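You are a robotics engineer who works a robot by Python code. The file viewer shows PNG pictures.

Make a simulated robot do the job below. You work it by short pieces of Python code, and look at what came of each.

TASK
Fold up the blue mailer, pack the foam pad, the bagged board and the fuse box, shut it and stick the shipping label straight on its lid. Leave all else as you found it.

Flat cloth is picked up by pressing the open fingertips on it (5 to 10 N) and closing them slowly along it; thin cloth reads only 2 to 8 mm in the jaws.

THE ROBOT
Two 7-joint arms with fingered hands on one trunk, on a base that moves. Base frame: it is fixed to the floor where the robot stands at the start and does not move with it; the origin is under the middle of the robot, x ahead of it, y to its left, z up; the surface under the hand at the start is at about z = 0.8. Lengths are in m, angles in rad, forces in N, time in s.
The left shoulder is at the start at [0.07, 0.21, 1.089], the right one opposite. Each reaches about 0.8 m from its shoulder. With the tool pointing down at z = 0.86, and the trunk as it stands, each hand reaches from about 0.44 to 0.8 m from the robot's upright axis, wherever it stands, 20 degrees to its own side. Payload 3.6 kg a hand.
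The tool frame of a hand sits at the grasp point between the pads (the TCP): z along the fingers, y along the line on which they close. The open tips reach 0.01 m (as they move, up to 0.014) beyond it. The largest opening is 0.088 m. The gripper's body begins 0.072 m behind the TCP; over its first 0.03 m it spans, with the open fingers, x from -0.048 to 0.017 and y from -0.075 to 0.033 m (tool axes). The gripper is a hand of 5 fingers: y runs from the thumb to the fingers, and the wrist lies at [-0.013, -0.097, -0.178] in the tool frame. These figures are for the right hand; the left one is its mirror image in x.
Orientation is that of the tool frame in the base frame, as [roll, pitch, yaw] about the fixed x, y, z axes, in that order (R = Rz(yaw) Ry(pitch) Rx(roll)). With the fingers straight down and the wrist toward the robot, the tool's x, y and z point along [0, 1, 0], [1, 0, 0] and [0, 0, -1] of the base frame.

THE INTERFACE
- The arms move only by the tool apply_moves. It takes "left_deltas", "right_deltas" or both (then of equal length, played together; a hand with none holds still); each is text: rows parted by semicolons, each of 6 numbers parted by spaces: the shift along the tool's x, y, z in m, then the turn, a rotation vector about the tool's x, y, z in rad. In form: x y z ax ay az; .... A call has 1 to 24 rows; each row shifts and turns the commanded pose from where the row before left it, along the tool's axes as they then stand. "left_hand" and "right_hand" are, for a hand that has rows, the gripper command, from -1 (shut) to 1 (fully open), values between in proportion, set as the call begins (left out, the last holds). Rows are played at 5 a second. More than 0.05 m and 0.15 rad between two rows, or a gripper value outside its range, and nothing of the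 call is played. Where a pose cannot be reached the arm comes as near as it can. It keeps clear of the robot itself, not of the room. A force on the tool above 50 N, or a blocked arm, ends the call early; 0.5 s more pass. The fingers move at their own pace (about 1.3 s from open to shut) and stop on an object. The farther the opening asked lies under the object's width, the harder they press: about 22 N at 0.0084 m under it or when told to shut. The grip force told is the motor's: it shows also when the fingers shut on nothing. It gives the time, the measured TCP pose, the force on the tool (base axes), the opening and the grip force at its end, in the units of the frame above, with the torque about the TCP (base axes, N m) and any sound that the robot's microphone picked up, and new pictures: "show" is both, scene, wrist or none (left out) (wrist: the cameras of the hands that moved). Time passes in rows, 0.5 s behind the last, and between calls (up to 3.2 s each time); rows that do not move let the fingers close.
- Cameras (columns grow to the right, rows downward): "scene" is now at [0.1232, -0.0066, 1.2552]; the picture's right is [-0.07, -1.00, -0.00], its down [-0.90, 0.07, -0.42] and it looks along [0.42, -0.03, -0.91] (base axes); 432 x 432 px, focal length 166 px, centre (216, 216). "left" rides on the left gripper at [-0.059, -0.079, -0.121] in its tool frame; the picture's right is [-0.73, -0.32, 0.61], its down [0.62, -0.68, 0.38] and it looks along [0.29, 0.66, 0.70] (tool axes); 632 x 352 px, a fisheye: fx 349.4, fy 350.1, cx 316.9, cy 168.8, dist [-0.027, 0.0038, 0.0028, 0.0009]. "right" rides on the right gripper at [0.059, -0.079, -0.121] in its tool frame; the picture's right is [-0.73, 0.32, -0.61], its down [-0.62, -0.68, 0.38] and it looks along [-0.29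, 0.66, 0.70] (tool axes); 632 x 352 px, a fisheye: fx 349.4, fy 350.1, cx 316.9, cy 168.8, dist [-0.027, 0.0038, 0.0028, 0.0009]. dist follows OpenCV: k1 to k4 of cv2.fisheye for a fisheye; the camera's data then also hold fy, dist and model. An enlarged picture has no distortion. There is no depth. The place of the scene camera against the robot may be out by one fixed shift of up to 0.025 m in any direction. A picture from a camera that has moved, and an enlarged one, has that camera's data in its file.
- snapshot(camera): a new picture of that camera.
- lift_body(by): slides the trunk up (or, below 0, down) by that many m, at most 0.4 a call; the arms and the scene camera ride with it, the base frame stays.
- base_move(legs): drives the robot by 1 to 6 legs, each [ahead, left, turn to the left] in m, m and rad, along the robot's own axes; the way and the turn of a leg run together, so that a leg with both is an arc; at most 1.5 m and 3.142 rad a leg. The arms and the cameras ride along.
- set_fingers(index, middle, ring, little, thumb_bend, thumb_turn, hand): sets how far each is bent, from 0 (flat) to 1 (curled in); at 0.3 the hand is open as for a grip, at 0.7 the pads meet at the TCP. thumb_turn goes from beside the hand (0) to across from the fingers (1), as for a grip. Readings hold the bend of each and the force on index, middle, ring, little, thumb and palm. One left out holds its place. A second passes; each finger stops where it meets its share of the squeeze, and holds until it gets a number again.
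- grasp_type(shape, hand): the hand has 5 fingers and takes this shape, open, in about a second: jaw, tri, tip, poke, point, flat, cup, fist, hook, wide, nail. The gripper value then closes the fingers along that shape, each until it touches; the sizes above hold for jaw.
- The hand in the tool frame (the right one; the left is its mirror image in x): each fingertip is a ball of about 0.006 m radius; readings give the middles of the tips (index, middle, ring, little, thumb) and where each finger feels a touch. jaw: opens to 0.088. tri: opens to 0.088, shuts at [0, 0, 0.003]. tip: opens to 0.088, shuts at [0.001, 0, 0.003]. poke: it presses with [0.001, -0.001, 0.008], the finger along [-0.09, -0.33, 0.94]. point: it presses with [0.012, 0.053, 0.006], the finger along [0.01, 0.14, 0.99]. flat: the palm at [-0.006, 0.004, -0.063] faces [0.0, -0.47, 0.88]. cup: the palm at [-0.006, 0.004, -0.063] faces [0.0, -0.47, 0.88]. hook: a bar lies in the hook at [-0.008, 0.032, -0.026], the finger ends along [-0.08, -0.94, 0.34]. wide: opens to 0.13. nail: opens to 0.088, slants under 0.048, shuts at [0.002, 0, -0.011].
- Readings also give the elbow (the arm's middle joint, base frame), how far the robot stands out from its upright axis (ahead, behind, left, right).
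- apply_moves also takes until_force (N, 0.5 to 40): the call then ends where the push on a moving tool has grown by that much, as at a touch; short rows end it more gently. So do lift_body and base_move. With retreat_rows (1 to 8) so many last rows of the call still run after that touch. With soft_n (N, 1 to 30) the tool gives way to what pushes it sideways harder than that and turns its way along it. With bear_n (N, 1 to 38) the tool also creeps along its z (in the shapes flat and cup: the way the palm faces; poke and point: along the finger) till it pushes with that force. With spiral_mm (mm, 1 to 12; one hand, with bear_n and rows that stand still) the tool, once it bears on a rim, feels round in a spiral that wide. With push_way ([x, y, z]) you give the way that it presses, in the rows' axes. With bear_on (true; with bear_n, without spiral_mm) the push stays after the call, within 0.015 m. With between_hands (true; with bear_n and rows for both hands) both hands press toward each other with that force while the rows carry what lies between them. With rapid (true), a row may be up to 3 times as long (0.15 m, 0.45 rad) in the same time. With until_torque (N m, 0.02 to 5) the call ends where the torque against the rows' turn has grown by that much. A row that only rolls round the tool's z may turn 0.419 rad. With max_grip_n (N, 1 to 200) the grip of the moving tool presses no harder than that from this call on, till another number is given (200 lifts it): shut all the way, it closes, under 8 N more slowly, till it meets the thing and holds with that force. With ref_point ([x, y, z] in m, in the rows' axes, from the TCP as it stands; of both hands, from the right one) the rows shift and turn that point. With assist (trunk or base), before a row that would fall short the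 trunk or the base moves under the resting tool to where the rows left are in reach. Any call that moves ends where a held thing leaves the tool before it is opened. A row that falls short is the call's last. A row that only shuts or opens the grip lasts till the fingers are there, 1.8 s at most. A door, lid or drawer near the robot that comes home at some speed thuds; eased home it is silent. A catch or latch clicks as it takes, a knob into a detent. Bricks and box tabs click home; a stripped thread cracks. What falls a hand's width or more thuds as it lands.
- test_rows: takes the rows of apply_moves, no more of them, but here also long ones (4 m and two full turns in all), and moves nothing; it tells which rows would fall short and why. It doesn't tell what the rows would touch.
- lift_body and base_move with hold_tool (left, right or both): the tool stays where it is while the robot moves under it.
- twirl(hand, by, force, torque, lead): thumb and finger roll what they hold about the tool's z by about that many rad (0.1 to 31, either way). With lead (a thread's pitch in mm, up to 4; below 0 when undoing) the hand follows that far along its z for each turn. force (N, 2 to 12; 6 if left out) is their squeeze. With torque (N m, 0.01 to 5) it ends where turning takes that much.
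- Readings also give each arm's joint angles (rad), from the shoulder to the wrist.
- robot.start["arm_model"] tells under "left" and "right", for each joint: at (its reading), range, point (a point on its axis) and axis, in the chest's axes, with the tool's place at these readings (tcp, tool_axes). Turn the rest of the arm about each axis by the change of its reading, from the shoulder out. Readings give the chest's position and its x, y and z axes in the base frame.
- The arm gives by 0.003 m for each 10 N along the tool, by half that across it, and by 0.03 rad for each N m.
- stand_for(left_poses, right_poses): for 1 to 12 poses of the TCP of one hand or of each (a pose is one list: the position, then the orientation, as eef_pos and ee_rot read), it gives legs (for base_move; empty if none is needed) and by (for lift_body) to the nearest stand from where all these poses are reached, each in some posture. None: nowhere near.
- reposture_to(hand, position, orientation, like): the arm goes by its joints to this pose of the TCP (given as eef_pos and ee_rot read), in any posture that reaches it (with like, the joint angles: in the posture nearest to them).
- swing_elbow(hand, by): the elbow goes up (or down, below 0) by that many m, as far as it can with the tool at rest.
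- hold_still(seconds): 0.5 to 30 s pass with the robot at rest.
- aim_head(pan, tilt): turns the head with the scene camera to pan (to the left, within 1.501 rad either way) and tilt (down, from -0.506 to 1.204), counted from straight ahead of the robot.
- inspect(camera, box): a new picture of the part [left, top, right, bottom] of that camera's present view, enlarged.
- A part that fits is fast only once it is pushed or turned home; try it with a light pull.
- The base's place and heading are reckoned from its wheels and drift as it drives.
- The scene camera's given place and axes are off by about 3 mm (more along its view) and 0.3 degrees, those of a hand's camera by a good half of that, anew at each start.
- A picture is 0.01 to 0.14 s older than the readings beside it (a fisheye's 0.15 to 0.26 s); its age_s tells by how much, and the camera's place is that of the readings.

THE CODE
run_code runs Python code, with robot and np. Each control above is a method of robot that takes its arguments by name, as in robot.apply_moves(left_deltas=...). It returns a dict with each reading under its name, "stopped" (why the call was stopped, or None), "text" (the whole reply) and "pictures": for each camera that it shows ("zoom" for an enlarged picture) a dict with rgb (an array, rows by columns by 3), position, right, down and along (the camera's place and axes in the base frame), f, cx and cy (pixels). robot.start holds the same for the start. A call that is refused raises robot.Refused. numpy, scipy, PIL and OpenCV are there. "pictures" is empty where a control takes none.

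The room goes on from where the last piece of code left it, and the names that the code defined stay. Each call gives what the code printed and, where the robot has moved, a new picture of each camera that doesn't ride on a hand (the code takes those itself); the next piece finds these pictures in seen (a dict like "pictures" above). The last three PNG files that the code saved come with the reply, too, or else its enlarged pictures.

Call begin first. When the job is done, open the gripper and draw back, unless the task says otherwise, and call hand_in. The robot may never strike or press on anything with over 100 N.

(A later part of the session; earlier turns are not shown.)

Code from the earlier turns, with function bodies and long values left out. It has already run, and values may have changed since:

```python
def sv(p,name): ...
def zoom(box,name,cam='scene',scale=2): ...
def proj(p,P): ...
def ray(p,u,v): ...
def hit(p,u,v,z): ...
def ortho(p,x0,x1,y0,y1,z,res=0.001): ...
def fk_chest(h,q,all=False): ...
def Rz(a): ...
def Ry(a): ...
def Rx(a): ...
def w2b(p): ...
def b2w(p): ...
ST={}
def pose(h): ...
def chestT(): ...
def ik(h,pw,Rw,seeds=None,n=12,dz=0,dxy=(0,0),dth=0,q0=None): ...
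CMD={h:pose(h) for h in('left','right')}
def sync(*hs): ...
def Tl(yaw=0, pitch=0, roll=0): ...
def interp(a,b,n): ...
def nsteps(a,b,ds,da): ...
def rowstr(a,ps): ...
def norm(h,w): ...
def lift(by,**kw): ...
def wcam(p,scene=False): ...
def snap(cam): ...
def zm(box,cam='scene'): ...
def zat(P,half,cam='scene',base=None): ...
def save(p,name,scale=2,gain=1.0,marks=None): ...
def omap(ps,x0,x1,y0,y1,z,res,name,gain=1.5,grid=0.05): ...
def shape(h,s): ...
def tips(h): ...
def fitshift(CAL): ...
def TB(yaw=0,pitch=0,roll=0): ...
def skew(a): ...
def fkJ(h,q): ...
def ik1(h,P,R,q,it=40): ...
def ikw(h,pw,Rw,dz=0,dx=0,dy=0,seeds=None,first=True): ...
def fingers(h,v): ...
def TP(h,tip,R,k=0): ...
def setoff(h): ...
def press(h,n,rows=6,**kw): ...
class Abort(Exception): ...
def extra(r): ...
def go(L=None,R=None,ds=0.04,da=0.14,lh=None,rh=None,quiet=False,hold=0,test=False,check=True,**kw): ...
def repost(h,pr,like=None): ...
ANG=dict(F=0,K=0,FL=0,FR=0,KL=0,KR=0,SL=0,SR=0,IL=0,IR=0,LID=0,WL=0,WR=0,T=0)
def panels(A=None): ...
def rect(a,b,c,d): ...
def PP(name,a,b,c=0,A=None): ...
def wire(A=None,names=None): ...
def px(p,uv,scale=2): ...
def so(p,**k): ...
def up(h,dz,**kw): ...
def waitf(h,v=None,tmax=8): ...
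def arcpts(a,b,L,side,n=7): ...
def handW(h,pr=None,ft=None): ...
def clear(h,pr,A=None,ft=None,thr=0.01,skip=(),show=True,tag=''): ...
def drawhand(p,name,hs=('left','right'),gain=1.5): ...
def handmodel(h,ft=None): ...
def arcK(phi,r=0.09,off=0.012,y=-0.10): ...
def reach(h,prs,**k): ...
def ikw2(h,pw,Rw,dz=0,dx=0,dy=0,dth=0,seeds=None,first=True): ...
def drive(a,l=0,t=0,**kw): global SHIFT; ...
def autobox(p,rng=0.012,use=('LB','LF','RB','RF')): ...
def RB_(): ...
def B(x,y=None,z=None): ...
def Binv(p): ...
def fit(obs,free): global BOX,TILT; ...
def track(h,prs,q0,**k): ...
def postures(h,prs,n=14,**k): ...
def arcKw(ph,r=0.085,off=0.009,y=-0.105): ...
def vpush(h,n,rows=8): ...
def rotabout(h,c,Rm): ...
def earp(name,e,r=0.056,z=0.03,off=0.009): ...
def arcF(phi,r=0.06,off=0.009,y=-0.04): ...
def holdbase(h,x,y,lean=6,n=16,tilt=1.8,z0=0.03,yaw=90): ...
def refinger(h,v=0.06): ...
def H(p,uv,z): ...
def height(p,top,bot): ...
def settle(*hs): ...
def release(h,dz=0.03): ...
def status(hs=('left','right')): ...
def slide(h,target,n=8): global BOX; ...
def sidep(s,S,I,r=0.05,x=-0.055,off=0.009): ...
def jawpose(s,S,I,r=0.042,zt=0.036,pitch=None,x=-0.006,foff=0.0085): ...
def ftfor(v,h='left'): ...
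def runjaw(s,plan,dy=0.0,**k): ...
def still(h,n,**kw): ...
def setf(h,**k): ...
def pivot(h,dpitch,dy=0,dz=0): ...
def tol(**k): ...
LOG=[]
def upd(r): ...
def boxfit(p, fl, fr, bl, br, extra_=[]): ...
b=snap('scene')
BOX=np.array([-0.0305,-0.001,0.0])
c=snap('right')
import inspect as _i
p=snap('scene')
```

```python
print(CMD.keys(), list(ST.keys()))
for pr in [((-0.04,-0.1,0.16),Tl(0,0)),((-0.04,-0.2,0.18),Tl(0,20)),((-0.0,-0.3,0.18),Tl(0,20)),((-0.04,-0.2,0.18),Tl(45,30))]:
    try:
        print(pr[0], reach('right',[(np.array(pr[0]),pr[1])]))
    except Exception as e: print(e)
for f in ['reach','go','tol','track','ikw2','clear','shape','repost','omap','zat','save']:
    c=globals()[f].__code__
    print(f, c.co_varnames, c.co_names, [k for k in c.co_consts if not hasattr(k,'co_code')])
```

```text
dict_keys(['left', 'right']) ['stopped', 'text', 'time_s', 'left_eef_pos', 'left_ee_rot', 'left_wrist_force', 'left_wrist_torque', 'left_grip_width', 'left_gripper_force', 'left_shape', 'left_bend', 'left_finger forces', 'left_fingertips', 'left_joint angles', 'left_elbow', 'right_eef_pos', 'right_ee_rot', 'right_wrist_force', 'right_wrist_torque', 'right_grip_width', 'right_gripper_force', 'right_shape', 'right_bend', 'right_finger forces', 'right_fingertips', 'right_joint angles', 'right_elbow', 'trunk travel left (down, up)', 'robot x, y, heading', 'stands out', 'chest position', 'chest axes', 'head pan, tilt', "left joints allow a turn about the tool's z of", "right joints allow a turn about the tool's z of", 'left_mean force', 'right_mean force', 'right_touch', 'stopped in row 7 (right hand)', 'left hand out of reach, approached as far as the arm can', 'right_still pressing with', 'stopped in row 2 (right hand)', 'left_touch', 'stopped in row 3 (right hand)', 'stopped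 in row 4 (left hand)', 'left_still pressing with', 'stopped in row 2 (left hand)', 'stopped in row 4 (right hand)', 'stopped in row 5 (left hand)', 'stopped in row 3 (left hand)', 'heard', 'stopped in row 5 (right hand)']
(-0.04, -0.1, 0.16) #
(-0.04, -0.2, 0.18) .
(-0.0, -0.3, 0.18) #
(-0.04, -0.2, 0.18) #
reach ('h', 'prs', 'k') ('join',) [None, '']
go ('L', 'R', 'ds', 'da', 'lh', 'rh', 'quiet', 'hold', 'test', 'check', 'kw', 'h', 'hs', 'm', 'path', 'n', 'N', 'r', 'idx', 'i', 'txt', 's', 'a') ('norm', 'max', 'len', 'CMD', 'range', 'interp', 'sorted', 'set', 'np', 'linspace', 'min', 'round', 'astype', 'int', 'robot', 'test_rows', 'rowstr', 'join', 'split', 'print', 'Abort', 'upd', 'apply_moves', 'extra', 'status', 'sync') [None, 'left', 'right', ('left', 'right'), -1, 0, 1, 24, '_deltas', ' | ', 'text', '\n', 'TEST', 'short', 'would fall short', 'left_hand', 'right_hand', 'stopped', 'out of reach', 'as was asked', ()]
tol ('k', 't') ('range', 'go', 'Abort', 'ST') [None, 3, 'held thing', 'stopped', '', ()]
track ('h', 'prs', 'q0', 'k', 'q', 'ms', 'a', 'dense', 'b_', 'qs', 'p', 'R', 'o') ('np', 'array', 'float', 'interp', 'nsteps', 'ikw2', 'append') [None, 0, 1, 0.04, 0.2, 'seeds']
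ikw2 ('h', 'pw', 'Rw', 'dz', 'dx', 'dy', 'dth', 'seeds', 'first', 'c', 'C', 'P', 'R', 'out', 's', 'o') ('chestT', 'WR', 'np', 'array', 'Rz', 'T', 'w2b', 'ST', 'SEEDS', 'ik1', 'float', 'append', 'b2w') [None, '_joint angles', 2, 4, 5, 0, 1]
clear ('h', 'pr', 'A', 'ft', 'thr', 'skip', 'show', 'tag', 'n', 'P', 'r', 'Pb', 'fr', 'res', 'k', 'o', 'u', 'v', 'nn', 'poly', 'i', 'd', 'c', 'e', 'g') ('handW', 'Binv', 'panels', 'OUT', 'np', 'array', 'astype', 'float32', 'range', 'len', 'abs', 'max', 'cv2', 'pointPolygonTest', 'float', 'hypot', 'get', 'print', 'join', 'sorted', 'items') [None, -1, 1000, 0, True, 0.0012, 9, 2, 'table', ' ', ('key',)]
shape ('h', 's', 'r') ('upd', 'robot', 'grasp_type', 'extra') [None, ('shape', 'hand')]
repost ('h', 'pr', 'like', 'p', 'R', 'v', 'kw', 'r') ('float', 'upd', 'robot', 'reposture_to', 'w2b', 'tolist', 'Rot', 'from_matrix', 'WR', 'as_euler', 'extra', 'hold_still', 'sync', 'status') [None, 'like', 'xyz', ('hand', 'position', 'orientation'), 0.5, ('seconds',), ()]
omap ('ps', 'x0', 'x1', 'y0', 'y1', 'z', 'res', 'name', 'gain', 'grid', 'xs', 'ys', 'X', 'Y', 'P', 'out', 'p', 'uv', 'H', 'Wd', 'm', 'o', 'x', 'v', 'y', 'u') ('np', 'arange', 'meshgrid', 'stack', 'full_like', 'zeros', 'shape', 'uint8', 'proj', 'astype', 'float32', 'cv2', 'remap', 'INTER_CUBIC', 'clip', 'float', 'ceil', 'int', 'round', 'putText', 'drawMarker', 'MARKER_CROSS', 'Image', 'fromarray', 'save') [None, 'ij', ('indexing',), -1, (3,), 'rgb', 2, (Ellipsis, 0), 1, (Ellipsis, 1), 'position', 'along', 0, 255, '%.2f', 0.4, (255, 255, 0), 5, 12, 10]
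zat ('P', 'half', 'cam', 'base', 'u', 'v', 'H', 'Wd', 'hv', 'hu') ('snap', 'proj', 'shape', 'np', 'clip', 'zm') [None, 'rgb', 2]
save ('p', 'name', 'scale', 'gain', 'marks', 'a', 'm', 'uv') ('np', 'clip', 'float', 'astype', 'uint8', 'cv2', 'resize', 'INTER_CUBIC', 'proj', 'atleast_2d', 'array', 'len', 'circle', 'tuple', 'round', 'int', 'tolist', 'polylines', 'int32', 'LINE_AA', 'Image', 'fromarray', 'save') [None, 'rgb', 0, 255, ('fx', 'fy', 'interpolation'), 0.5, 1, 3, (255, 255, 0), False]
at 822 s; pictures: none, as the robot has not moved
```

```python
print(reach('right',[pose('right')]), reach('right',[(np.array([1.5,0,0.1]),Tl())]))
for k in ['trunk travel left (down, up)','robot x, y, heading','stands out','chest position']: print(k,ST[k])
for path in [[((-0.04,-0.1,0.16),Tl(0,0)),((-0.0,-0.3,0.18),Tl(0,20))],[((-0.04,-0.1,0.16),Tl(20,20)),((-0.0,-0.3,0.18),Tl(45,30))]]:
    try: go(R=[(np.array(a),b) for a,b in path],test=True)
    except Exception as e: print('ab',e)
```

```text
# .
trunk travel left (down, up) [-0.807, 0.133]
robot x, y, heading [-0.0907, -0.2968, 0.342]
stands out [0.442, 0.267, 0.564, 0.332]
chest position [-0.0884, -0.2974, 1.2732]
TEST every row is in reach
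TEST right hand would fall short: row 9, 10 (row 9: joint 7 at its end (1 is at the shoulder); short by 0.009 m and 0.017 rad; another posture of the arm reaches the last pose; with assist the robot looks for a place from which the rows are in reach)
at 822 s; pictures: scene
```

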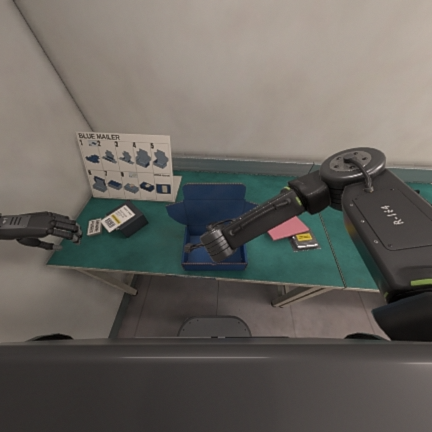

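```python
go(R=[(np.array((-0.04,-0.1,0.16)),Tl(0,0)),(np.array((-0.0,-0.3,0.18)),Tl(0,20))],rh=1)
pr_=snap('right'); save(pr_,'r.png'); p=snap('scene'); save(p,'s.png')
omap([pr_],-0.12,0.25,-0.52,-0.12,0.005,0.0005,'o.png')
```

```text
R p [-0.0011 -0.2991  0.1816] err [-1.1  0.9  1.6] 0.1deg F [ 0.2  0.6 -0.3] w 0.1301 ff [0.0, 0.0, 0.1, 0.1, 0.0, 0.0] q [ 1.65  1.47 -2.28  2.36 -0.07 -0.86  1.68] el [-0.32 -0.51  0.45]
at 824 s; pictures: scene, r.png, s.png, o.png
```

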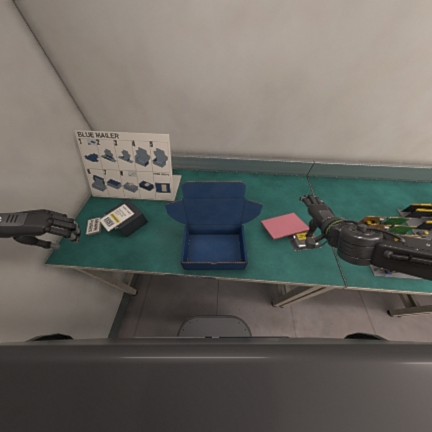

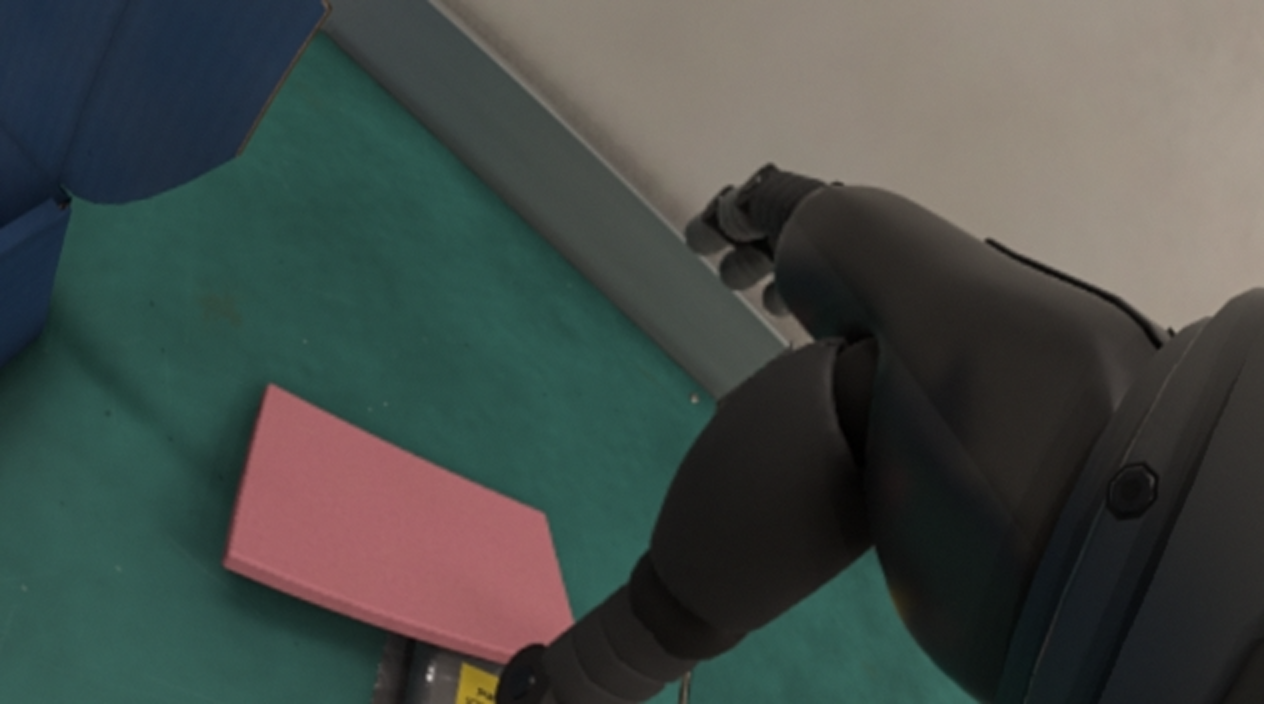

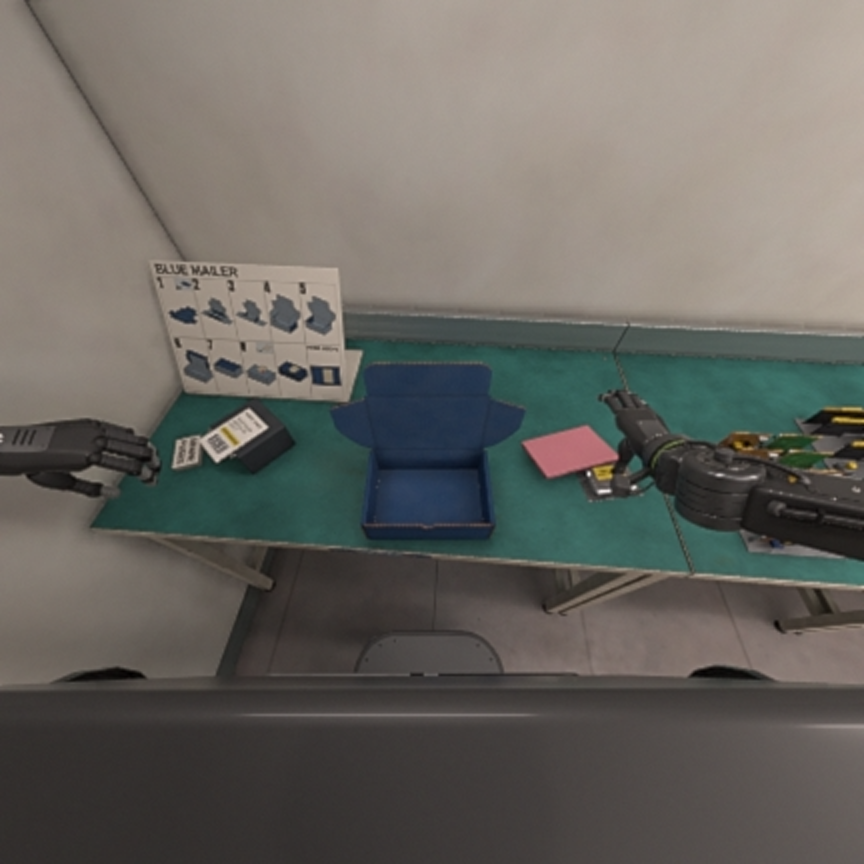

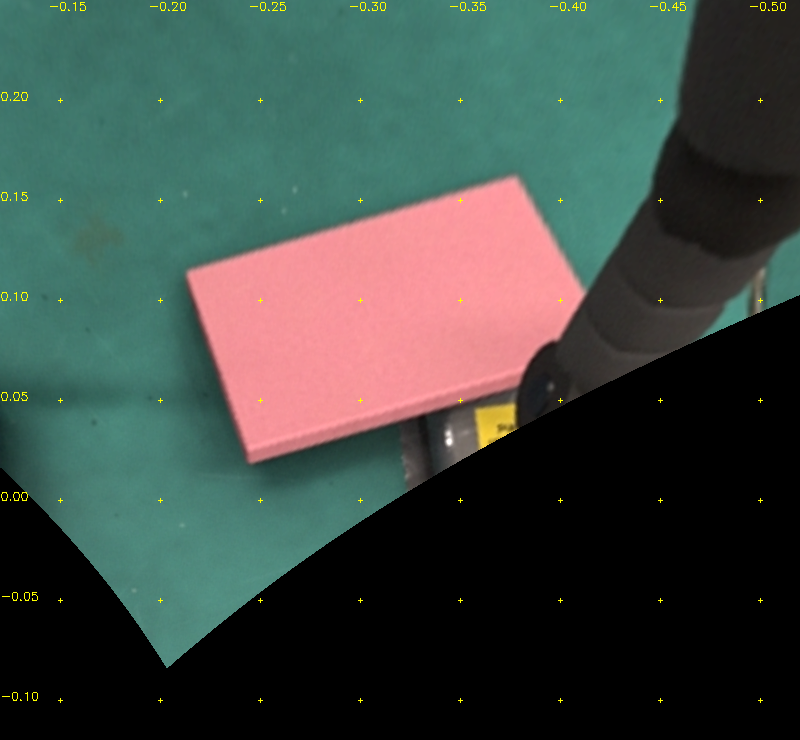

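```python
z=zat(np.array([0.08,-0.31,0.01]),35); print(z['rgb'].shape); save(z,'z.png',scale=2,gain=1.4)
zr=zm([90,170,330,352],'right'); print(zr['rgb'].shape); save(zr,'zr.png',scale=2,gain=1.4)
```

```text
(432, 432, 3)
(632, 632, 3)
at 824 s; pictures: z.png, zr.png
```

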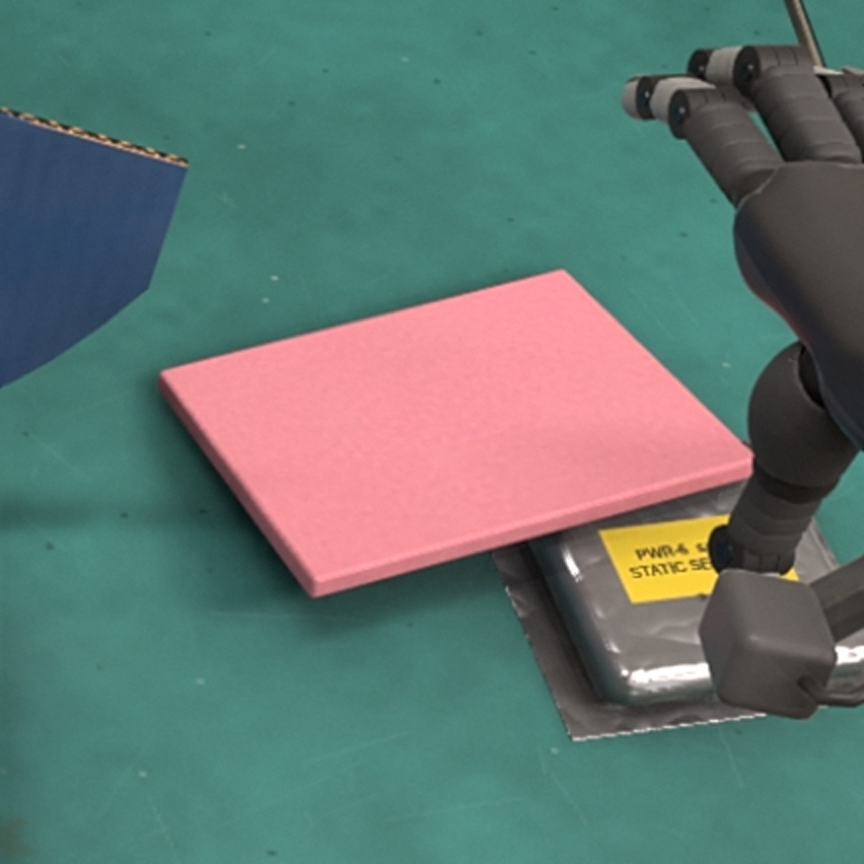

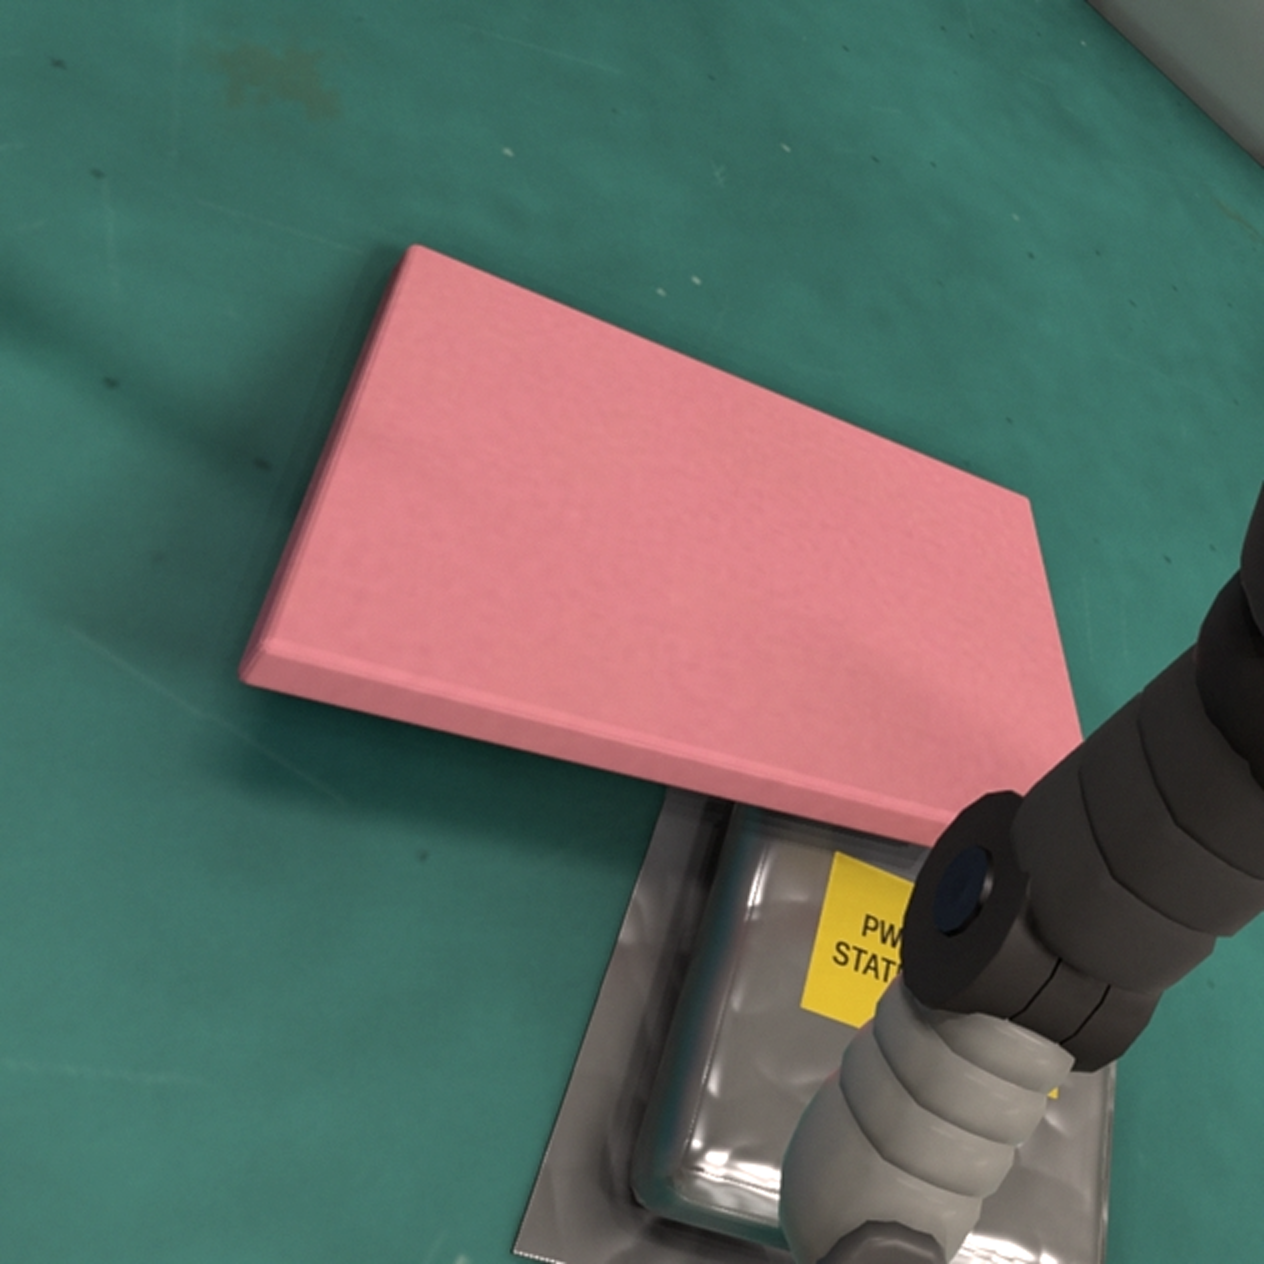

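```python
from scipy.optimize import least_squares
from scipy.spatial.transform import Rotation as Rot
def rigidfit(obs,x0,dims=None,freedims=False,rcam_off=False):
    def unpack(x):
        return x[:3],Rot.from_euler('xyz',x[3:6]).as_matrix(),(x[6:9] if freedims else np.array(dims))
    def res(x):
        c,R,d=unpack(x); r=[]
        for p,s,uv in obs:
            P=c+R@(np.array(s)*d/2)
            r+=list(np.ravel(proj(p,P))*2+0.5-np.array(uv))
        if freedims: r+=list((d-np.array(dims))*500)
        return np.array(r)
    xx=np.r_[x0,dims] if freedims else np.array(x0)
    o=least_squares(res,xx); print('rms',np.sqrt(np.mean(o.fun**2)).round(2),o.fun.round(1))
    c,R,d=unpack(o.x); print('c',c.round(4),'rpy',np.degrees(o.x[3:6]).round(1),'d',np.round(d,4))
    for s in [(1,1,1),(1,-1,1),(-1,-1,1),(-1,1,1),(1,1,-1),(1,-1,-1),(-1,-1,-1),(-1,1,-1)]: print(s,(c+R@(np.array(s)*d/2)).round(4))
    return c,R,d
obsS=[(z,(1,1,1),(161,373)),(z,(1,-1,1),(563,267)),(z,(-1,-1,1),(754,452)),(z,(-1,1,1),(314,581)),(z,(-1,1,-1),(315,598))]
obsR=[(zr,(1,1,1),(413,242)),(zr,(1,-1,1),(1031,497)),(zr,(-1,1,1),(265,642)),(zr,(-1,1,-1),(241,684))]
x0=[0.08,-0.3,0.02,0,0.2,0.3]
rigidfit(obsS,x0,(0.109,0.169,0.01))
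FO=rigidfit(obsS+obsR,x0,(0.109,0.169,0.01),True)
```

```text
rms 1.53 [ 1.5  0.7 -1.3 -0.8  1.   0.5  2.  -1.5 -3.1  1.1]
c [ 0.0871 -0.3156  0.0101] rpy [-1.1 14.5 16. ] d [0.109 0.169 0.01 ]
(1, 1, 1) [ 0.1154 -0.2195 -0.0002]
(1, -1, 1) [ 0.1627 -0.3818  0.0028]
(-1, -1, 1) [ 0.0612 -0.4108  0.0301]
(-1, 1, 1) [ 0.0139 -0.2486  0.0271]
(1, 1, -1) [ 0.113  -0.2204 -0.0099]
(1, -1, -1) [ 0.1603 -0.3826 -0.0069]
(-1, -1, -1) [ 0.0589 -0.4117  0.0204]
(-1, 1, -1) [ 0.0116 -0.2495  0.0174]
rms 1.45 [-0.   0.5 -1.5  0.1  1.1  2.   2.3 -0.5 -3.1  0.5 -0.7  0.9  1.3 -1.1  2.4  1.3 -1.8 -1.9 -1.3 -0.7 -0.5]
c [ 0.0794 -0.3097  0.0224] rpy [-0.  13.8 16.6] d [0.1064 0.1676 0.0091]
(1, 1, 1) [ 0.106  -0.2143  0.014 ]
(1, -1, 1) [ 0.1539 -0.375   0.0141]
(-1, -1, 1) [ 0.0549 -0.4045  0.0395]
(-1, 1, 1) [ 0.007  -0.2438  0.0394]
(1, 1, -1) [ 0.1039 -0.2149  0.0052]
(1, -1, -1) [ 0.1518 -0.3756  0.0053]
(-1, -1, -1) [ 0.0528 -0.4051  0.0307]
(-1, 1, -1) [ 0.0049 -0.2444  0.0306]
at 824 s; pictures: none, as the robot has not moved
```

```python
shape('right','jaw')
go(R=[pose('right')],rh=0.1,hold=5,max_grip_n=8)
print(np.round(ST['right_fingertips'],4) if not isinstance(ST['right_fingertips'],str) else ST['right_fingertips'])
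print(tips('right'))
yw=np.radians(16.3); ex=np.array([np.cos(yw),np.sin(yw),0]); ey=np.array([-np.sin(yw),np.cos(yw),0])
FLc=np.array([0.0075,-0.2465,0.0])
Rg=Tl(16.3,40)
th_off=np.array([0,-0.030,0.004])
def tcp_from_thumb(d,zz,s=0.05): return FLc-s*ey+d*ex+np.array([0,0,zz])-Rg@th_off
P1=tcp_from_thumb(-0.04,0.07);P2=tcp_from_thumb(-0.03,0.02);P3=tcp_from_thumb(0.010,0.010)
print(P1,P2,P3)
for P in (P1,P2,P3): clear('right',(P,Rg),thr=0.03)
go(R=[(P1,Rg),(P2,Rg),(P3,Rg)],test=True)
```

```text
R p [-0.0027 -0.2983  0.185 ] err [-1.7  0.7  2.9] 0.0deg F [-0.3  0.5 -0.3] w 0.0481 ff [0.0, 0.0, 0.0, 0.0, 0.1, 0.0] q [ 1.66  1.48 -2.28  2.37 -0.07 -0.87  1.67] el [-0.32 -0.51  0.45]
[[ 0.0049  0.0302  0.003 ]
 [-0.008   0.0307  0.0032]
 [-0.0232  0.0315  0.0001]
 [-0.0362  0.0324 -0.0109]
 [ 0.0006 -0.0294  0.0022]]
[[ 0.0267 -0.2932  0.1925]
 [ 0.0272 -0.3061  0.1925]
 [ 0.027  -0.3213  0.1957]
 [ 0.0241 -0.3343  0.2064]
 [-0.0296 -0.2978  0.1729]]
[ 0.0027 -0.3     0.0923] [ 0.0123 -0.2972  0.0423] [ 0.0507 -0.286   0.0323]
 r 
 r table/thumbtip:13 table/thumb:18
 r table/thumbtip:3 table/thumb:8
TEST every row is in reach
at 827 s; pictures: scene
```

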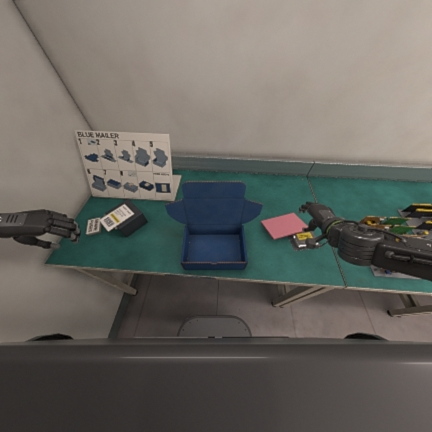

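```python
go(R=[(P1,Rg)],hold=1)
go(R=[(P2,Rg)],ds=0.015,hold=2,until_force=4)
pr_=snap('right'); 
c,Rf,d=np.array([0.0825,-0.312,0.0175]),Rot.from_euler('xyz',[0,14,16.3],degrees=True).as_matrix(),np.array([0.108,0.169,0.0095])
def boxlines(c,R,d):
    f=lambda s:c+R@(np.array(s)*d/2)
    return [np.array([f(s) for s in [(1,1,k),(1,-1,k),(-1,-1,k),(-1,1,k),(1,1,k)]]) for k in (1,-1)]
save(pr_,'r.png',gain=1.4,marks=[q for L in boxlines(c,Rf,d) for q in L]+list(tips('right')))
z=zat(np.array([0.05,-0.31,0.01]),35); save(z,'z.png',gain=1.4)
```

```text
R p [ 0.003  -0.3002  0.0938] err [ 0.2 -0.2  1.5] 0.3deg F [ 0.4 -0.8  0.7] w 0.048 ff [0.1, 0.0, 0.0, 0.1, 0.0, 0.0] q [ 1.05  1.28 -2.13  1.9  -1.29 -0.89  2.56] el [-0.29 -0.5   0.41]
R p [ 0.0129 -0.2971  0.0427] err [0.6 0.1 0.4] 0.1deg F [-0.1 -0.5  0.3] w 0.048 ff [0.1, 0.0, 0.1, 0.1, 0.0, 0.0] q [ 0.94  1.13 -2.12  1.7  -1.31 -0.96  2.65] el [-0.26 -0.48  0.37]
at 832 s; pictures: scene, r.png, z.png
```

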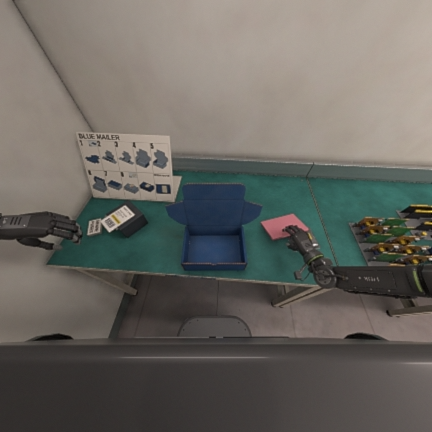

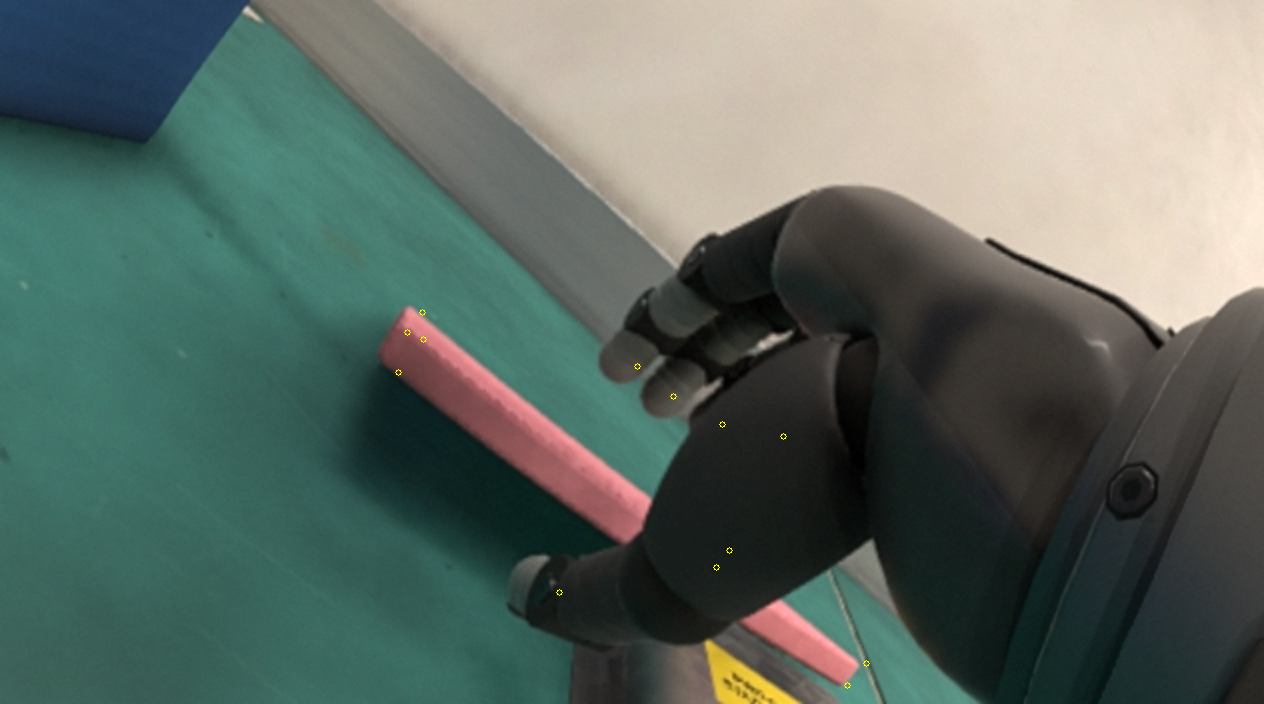

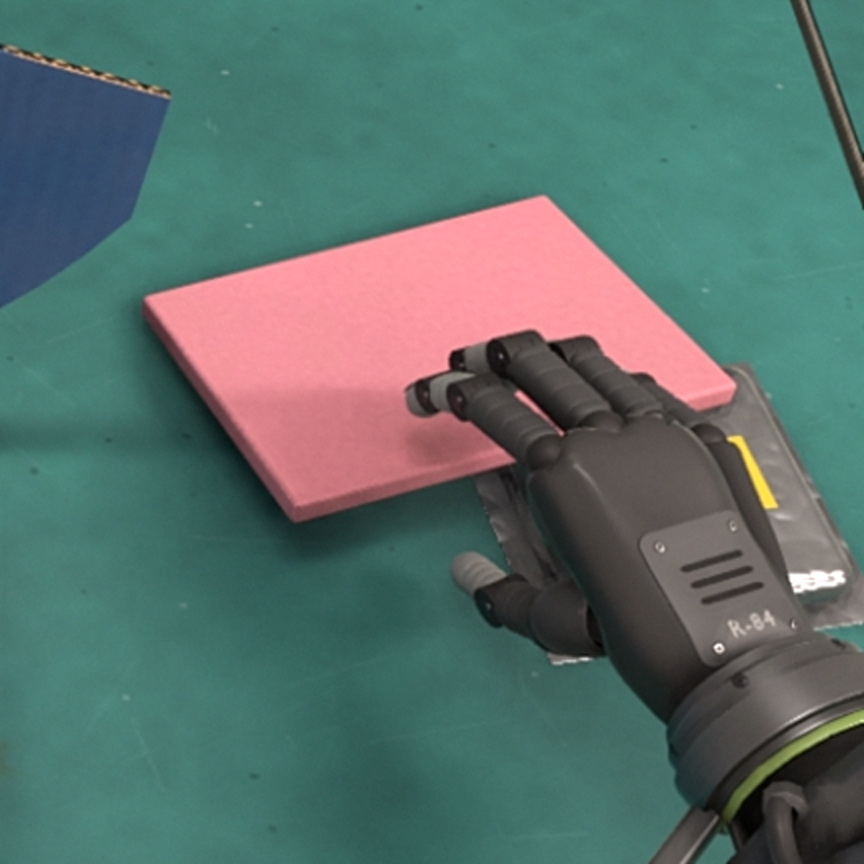

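```python
go(R=[(P3,Rg)],ds=0.006,hold=2,until_force=3)
pr_=snap('right'); save(pr_,'r.png',gain=1.4)
z=zat(np.array([0.05,-0.31,0.01]),35); save(z,'z.png',gain=1.4)
```

```text
R p [ 0.0508 -0.2862  0.033 ] err [ 0.1 -0.3  0.7] 0.2deg F [ 0.1 -0.3 -0.3] w 0.048 ff [0.0, 0.0, 0.0, 0.0, 0.0, 0.0] q [ 0.95  1.03 -2.07  1.58 -1.27 -0.91  2.68] el [-0.23 -0.46  0.35]
at 834 s; pictures: scene, r.png, z.png
```

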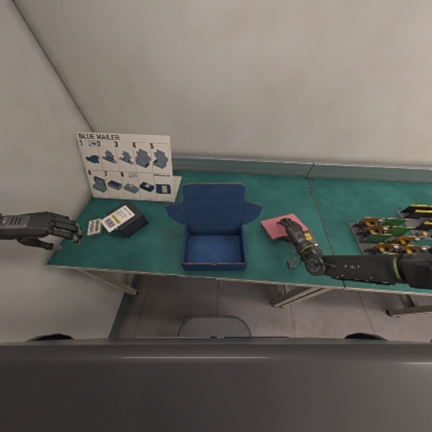

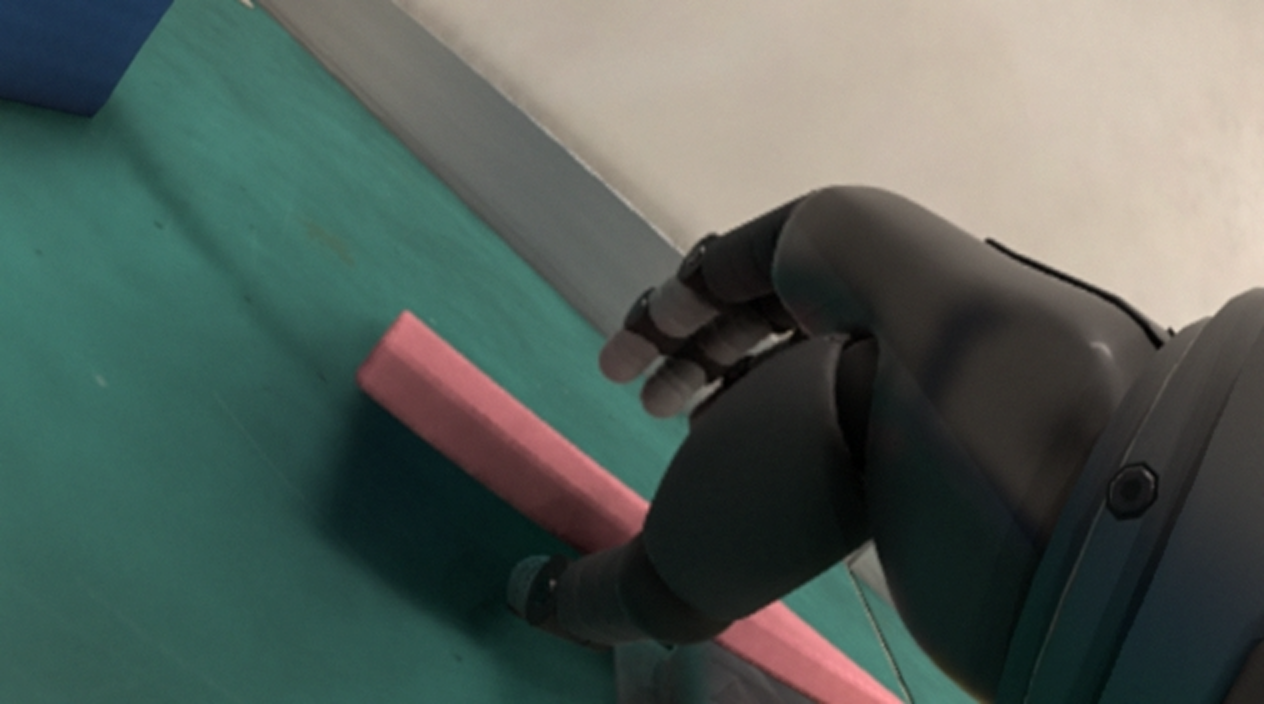

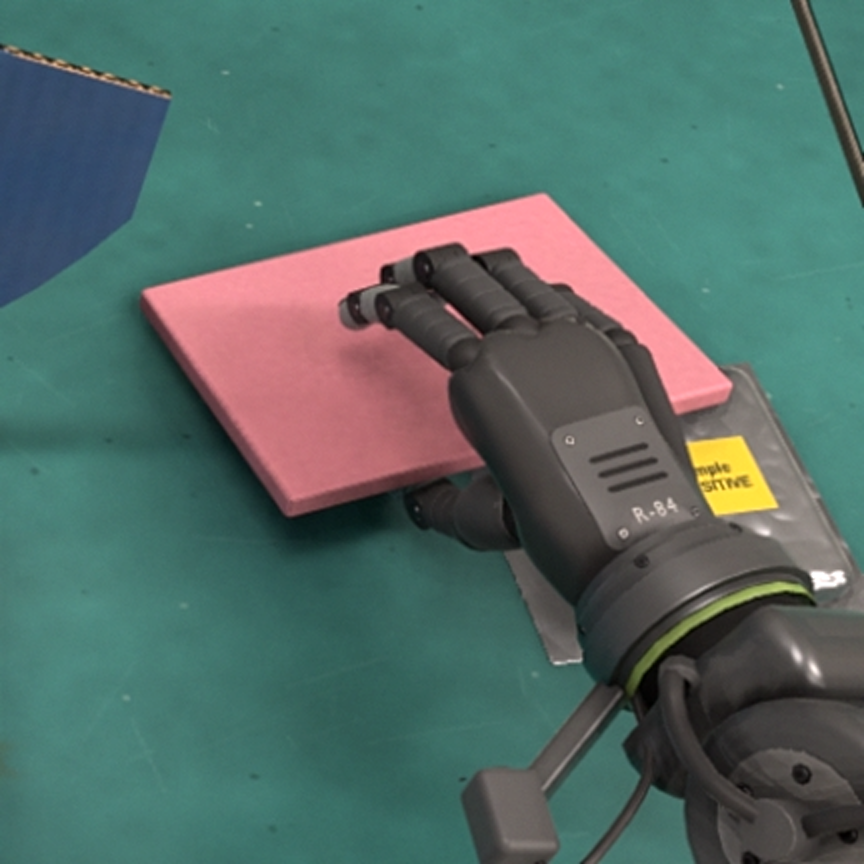

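```python
go(R=[CMD['right']],rh=-1,hold=10,max_grip_n=6)
print(ST['right_gripper_force'], ST['right_bend'], ST.get('right_touch'))
pr_=snap('right'); save(pr_,'r.png',gain=1.4)
z=zat(np.array([0.05,-0.31,0.01]),35); save(z,'z.png',gain=1.4)
```

```text
R p [ 0.0517 -0.2845  0.0337] err [1.  1.5 1.4] 0.5deg F [0.7 0.5 2.7] w 0.0142 ff [4.5, 3.3, 1.4, 0.0, 6.7, 0.0] q [ 0.95  1.03 -2.07  1.58 -1.28 -0.92  2.68] el [-0.23 -0.46  0.35]
6.3 [0.65, 0.65, 0.67, 0.7, 0.62, 1.0] [[0.0052, 0.008, 0.0052], [-0.0107, 0.0089, 0.0071], [-0.0234, 0.0064, 0.0035], None, [-0.0006, -0.0168, -0.0166]]
at 838 s; pictures: scene, r.png, z.png
```

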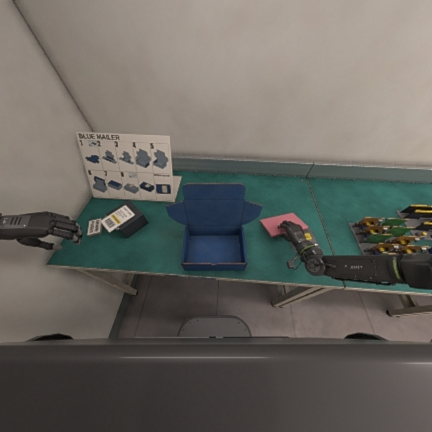

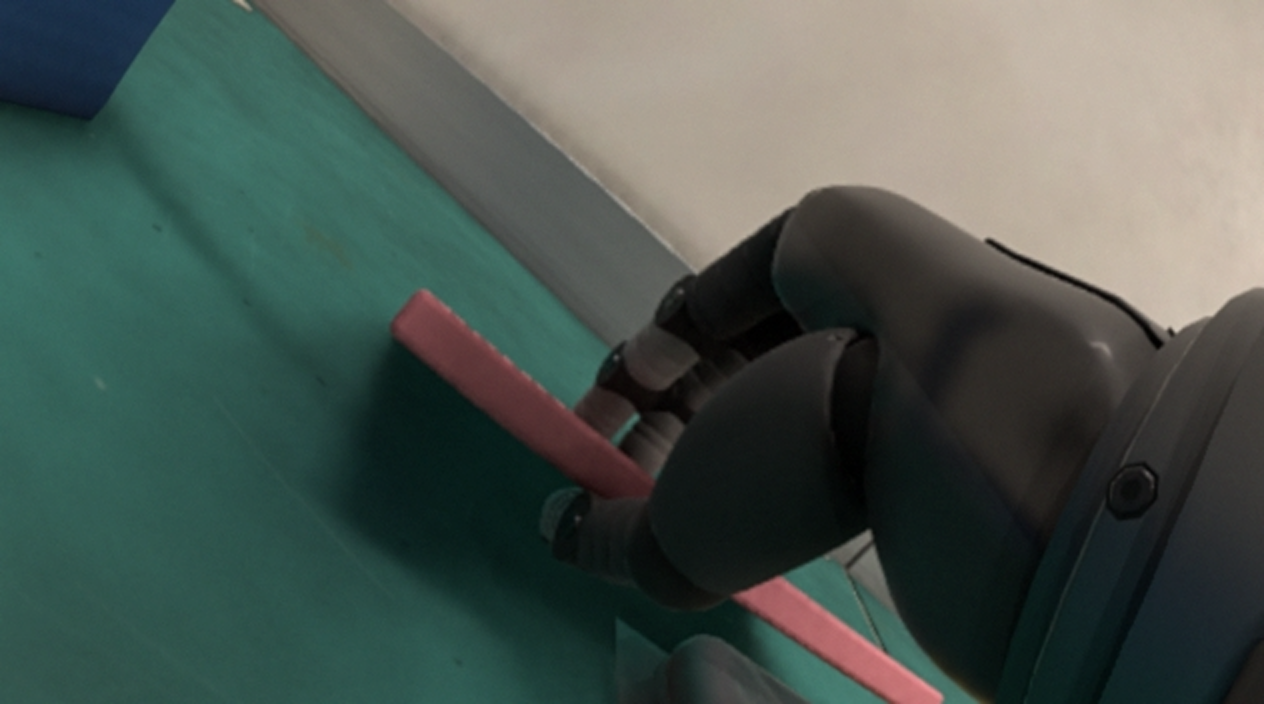

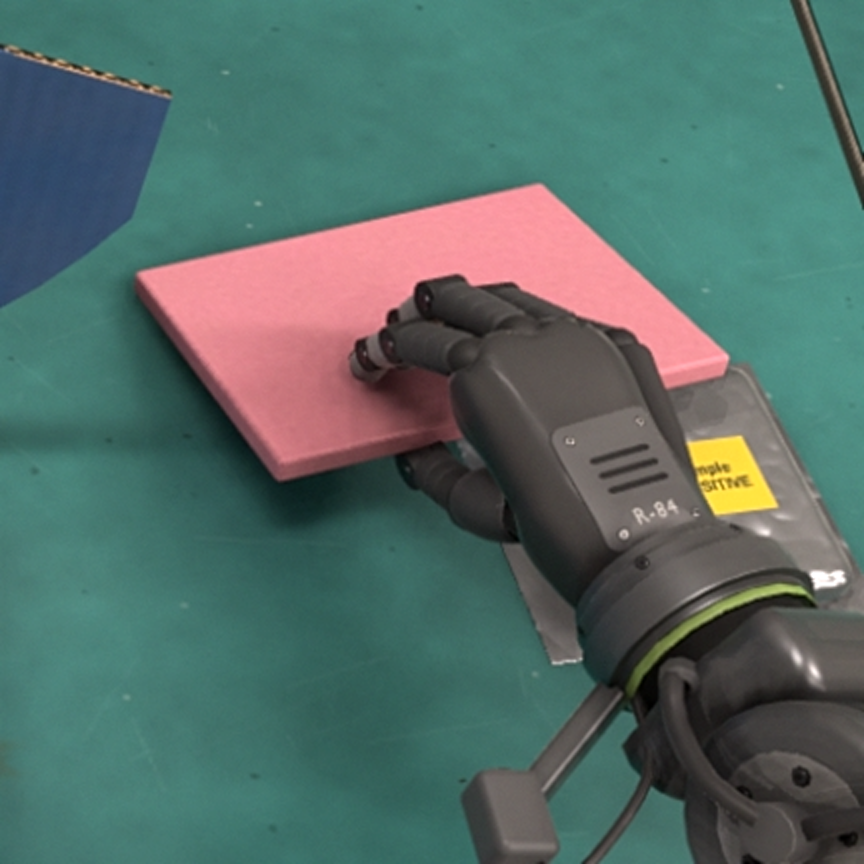

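```python
p0=CMD['right'][0].copy()
try:
    go(R=[(p0+0.01*ex+[0,0,0.025],Rg)],ds=0.004,hold=2)
    print(ST['right_gripper_force'], ST['right_bend'], ST.get('right_touch'))
    go(R=[(p0+0.025*ex+[0,0,0.05],Rg)],ds=0.004,hold=2)
    print(ST['right_gripper_force'], ST['right_bend'], ST.get('right_touch'))
except Abort as e: print('abort',e)
pr_=snap('right'); save(pr_,'r.png',gain=1.4)
z=zat(np.array([0.08,-0.31,0.03]),35); save(z,'z.png',gain=1.4)
```

```text
R p [ 0.0623 -0.2832  0.0586] err [ 2.  -0.   1.3] 0.2deg F [0.4 0.4 0.2] w 0.012 ff [2.1, 0.5, 0.3, 0.0, 2.9, 0.0] q [ 1.    1.08 -2.05  1.66 -1.24 -0.85  2.62] el [-0.24 -0.47  0.37]
5.8 [0.69, 0.68, 0.69, 0.7, 0.63, 1.0] [[0.0045, 0.0043, 0.0042], [-0.0091, 0.0037, 0.0037], None, None, [0.0001, -0.0072, 0.0003]]
R p [ 0.0761 -0.2789  0.0825] err [1.4 0.1 0.2] 0.2deg F [ 0.  -0.8  1. ] w 0.0089 ff [2.9, 0.7, 0.2, 0.2, 4.0, 0.0] q [ 1.07  1.1  -2.05  1.72 -1.17 -0.81  2.57] el [-0.23 -0.47  0.38]
6.2 [0.68, 0.68, 0.69, 0.71, 0.65, 1.0] [[0.005, 0.0037, 0.0038], [-0.0086, 0.003, 0.0043], None, None, [0.0, -0.0072, 0.0009]]
at 842 s; pictures: scene, r.png, z.png
```

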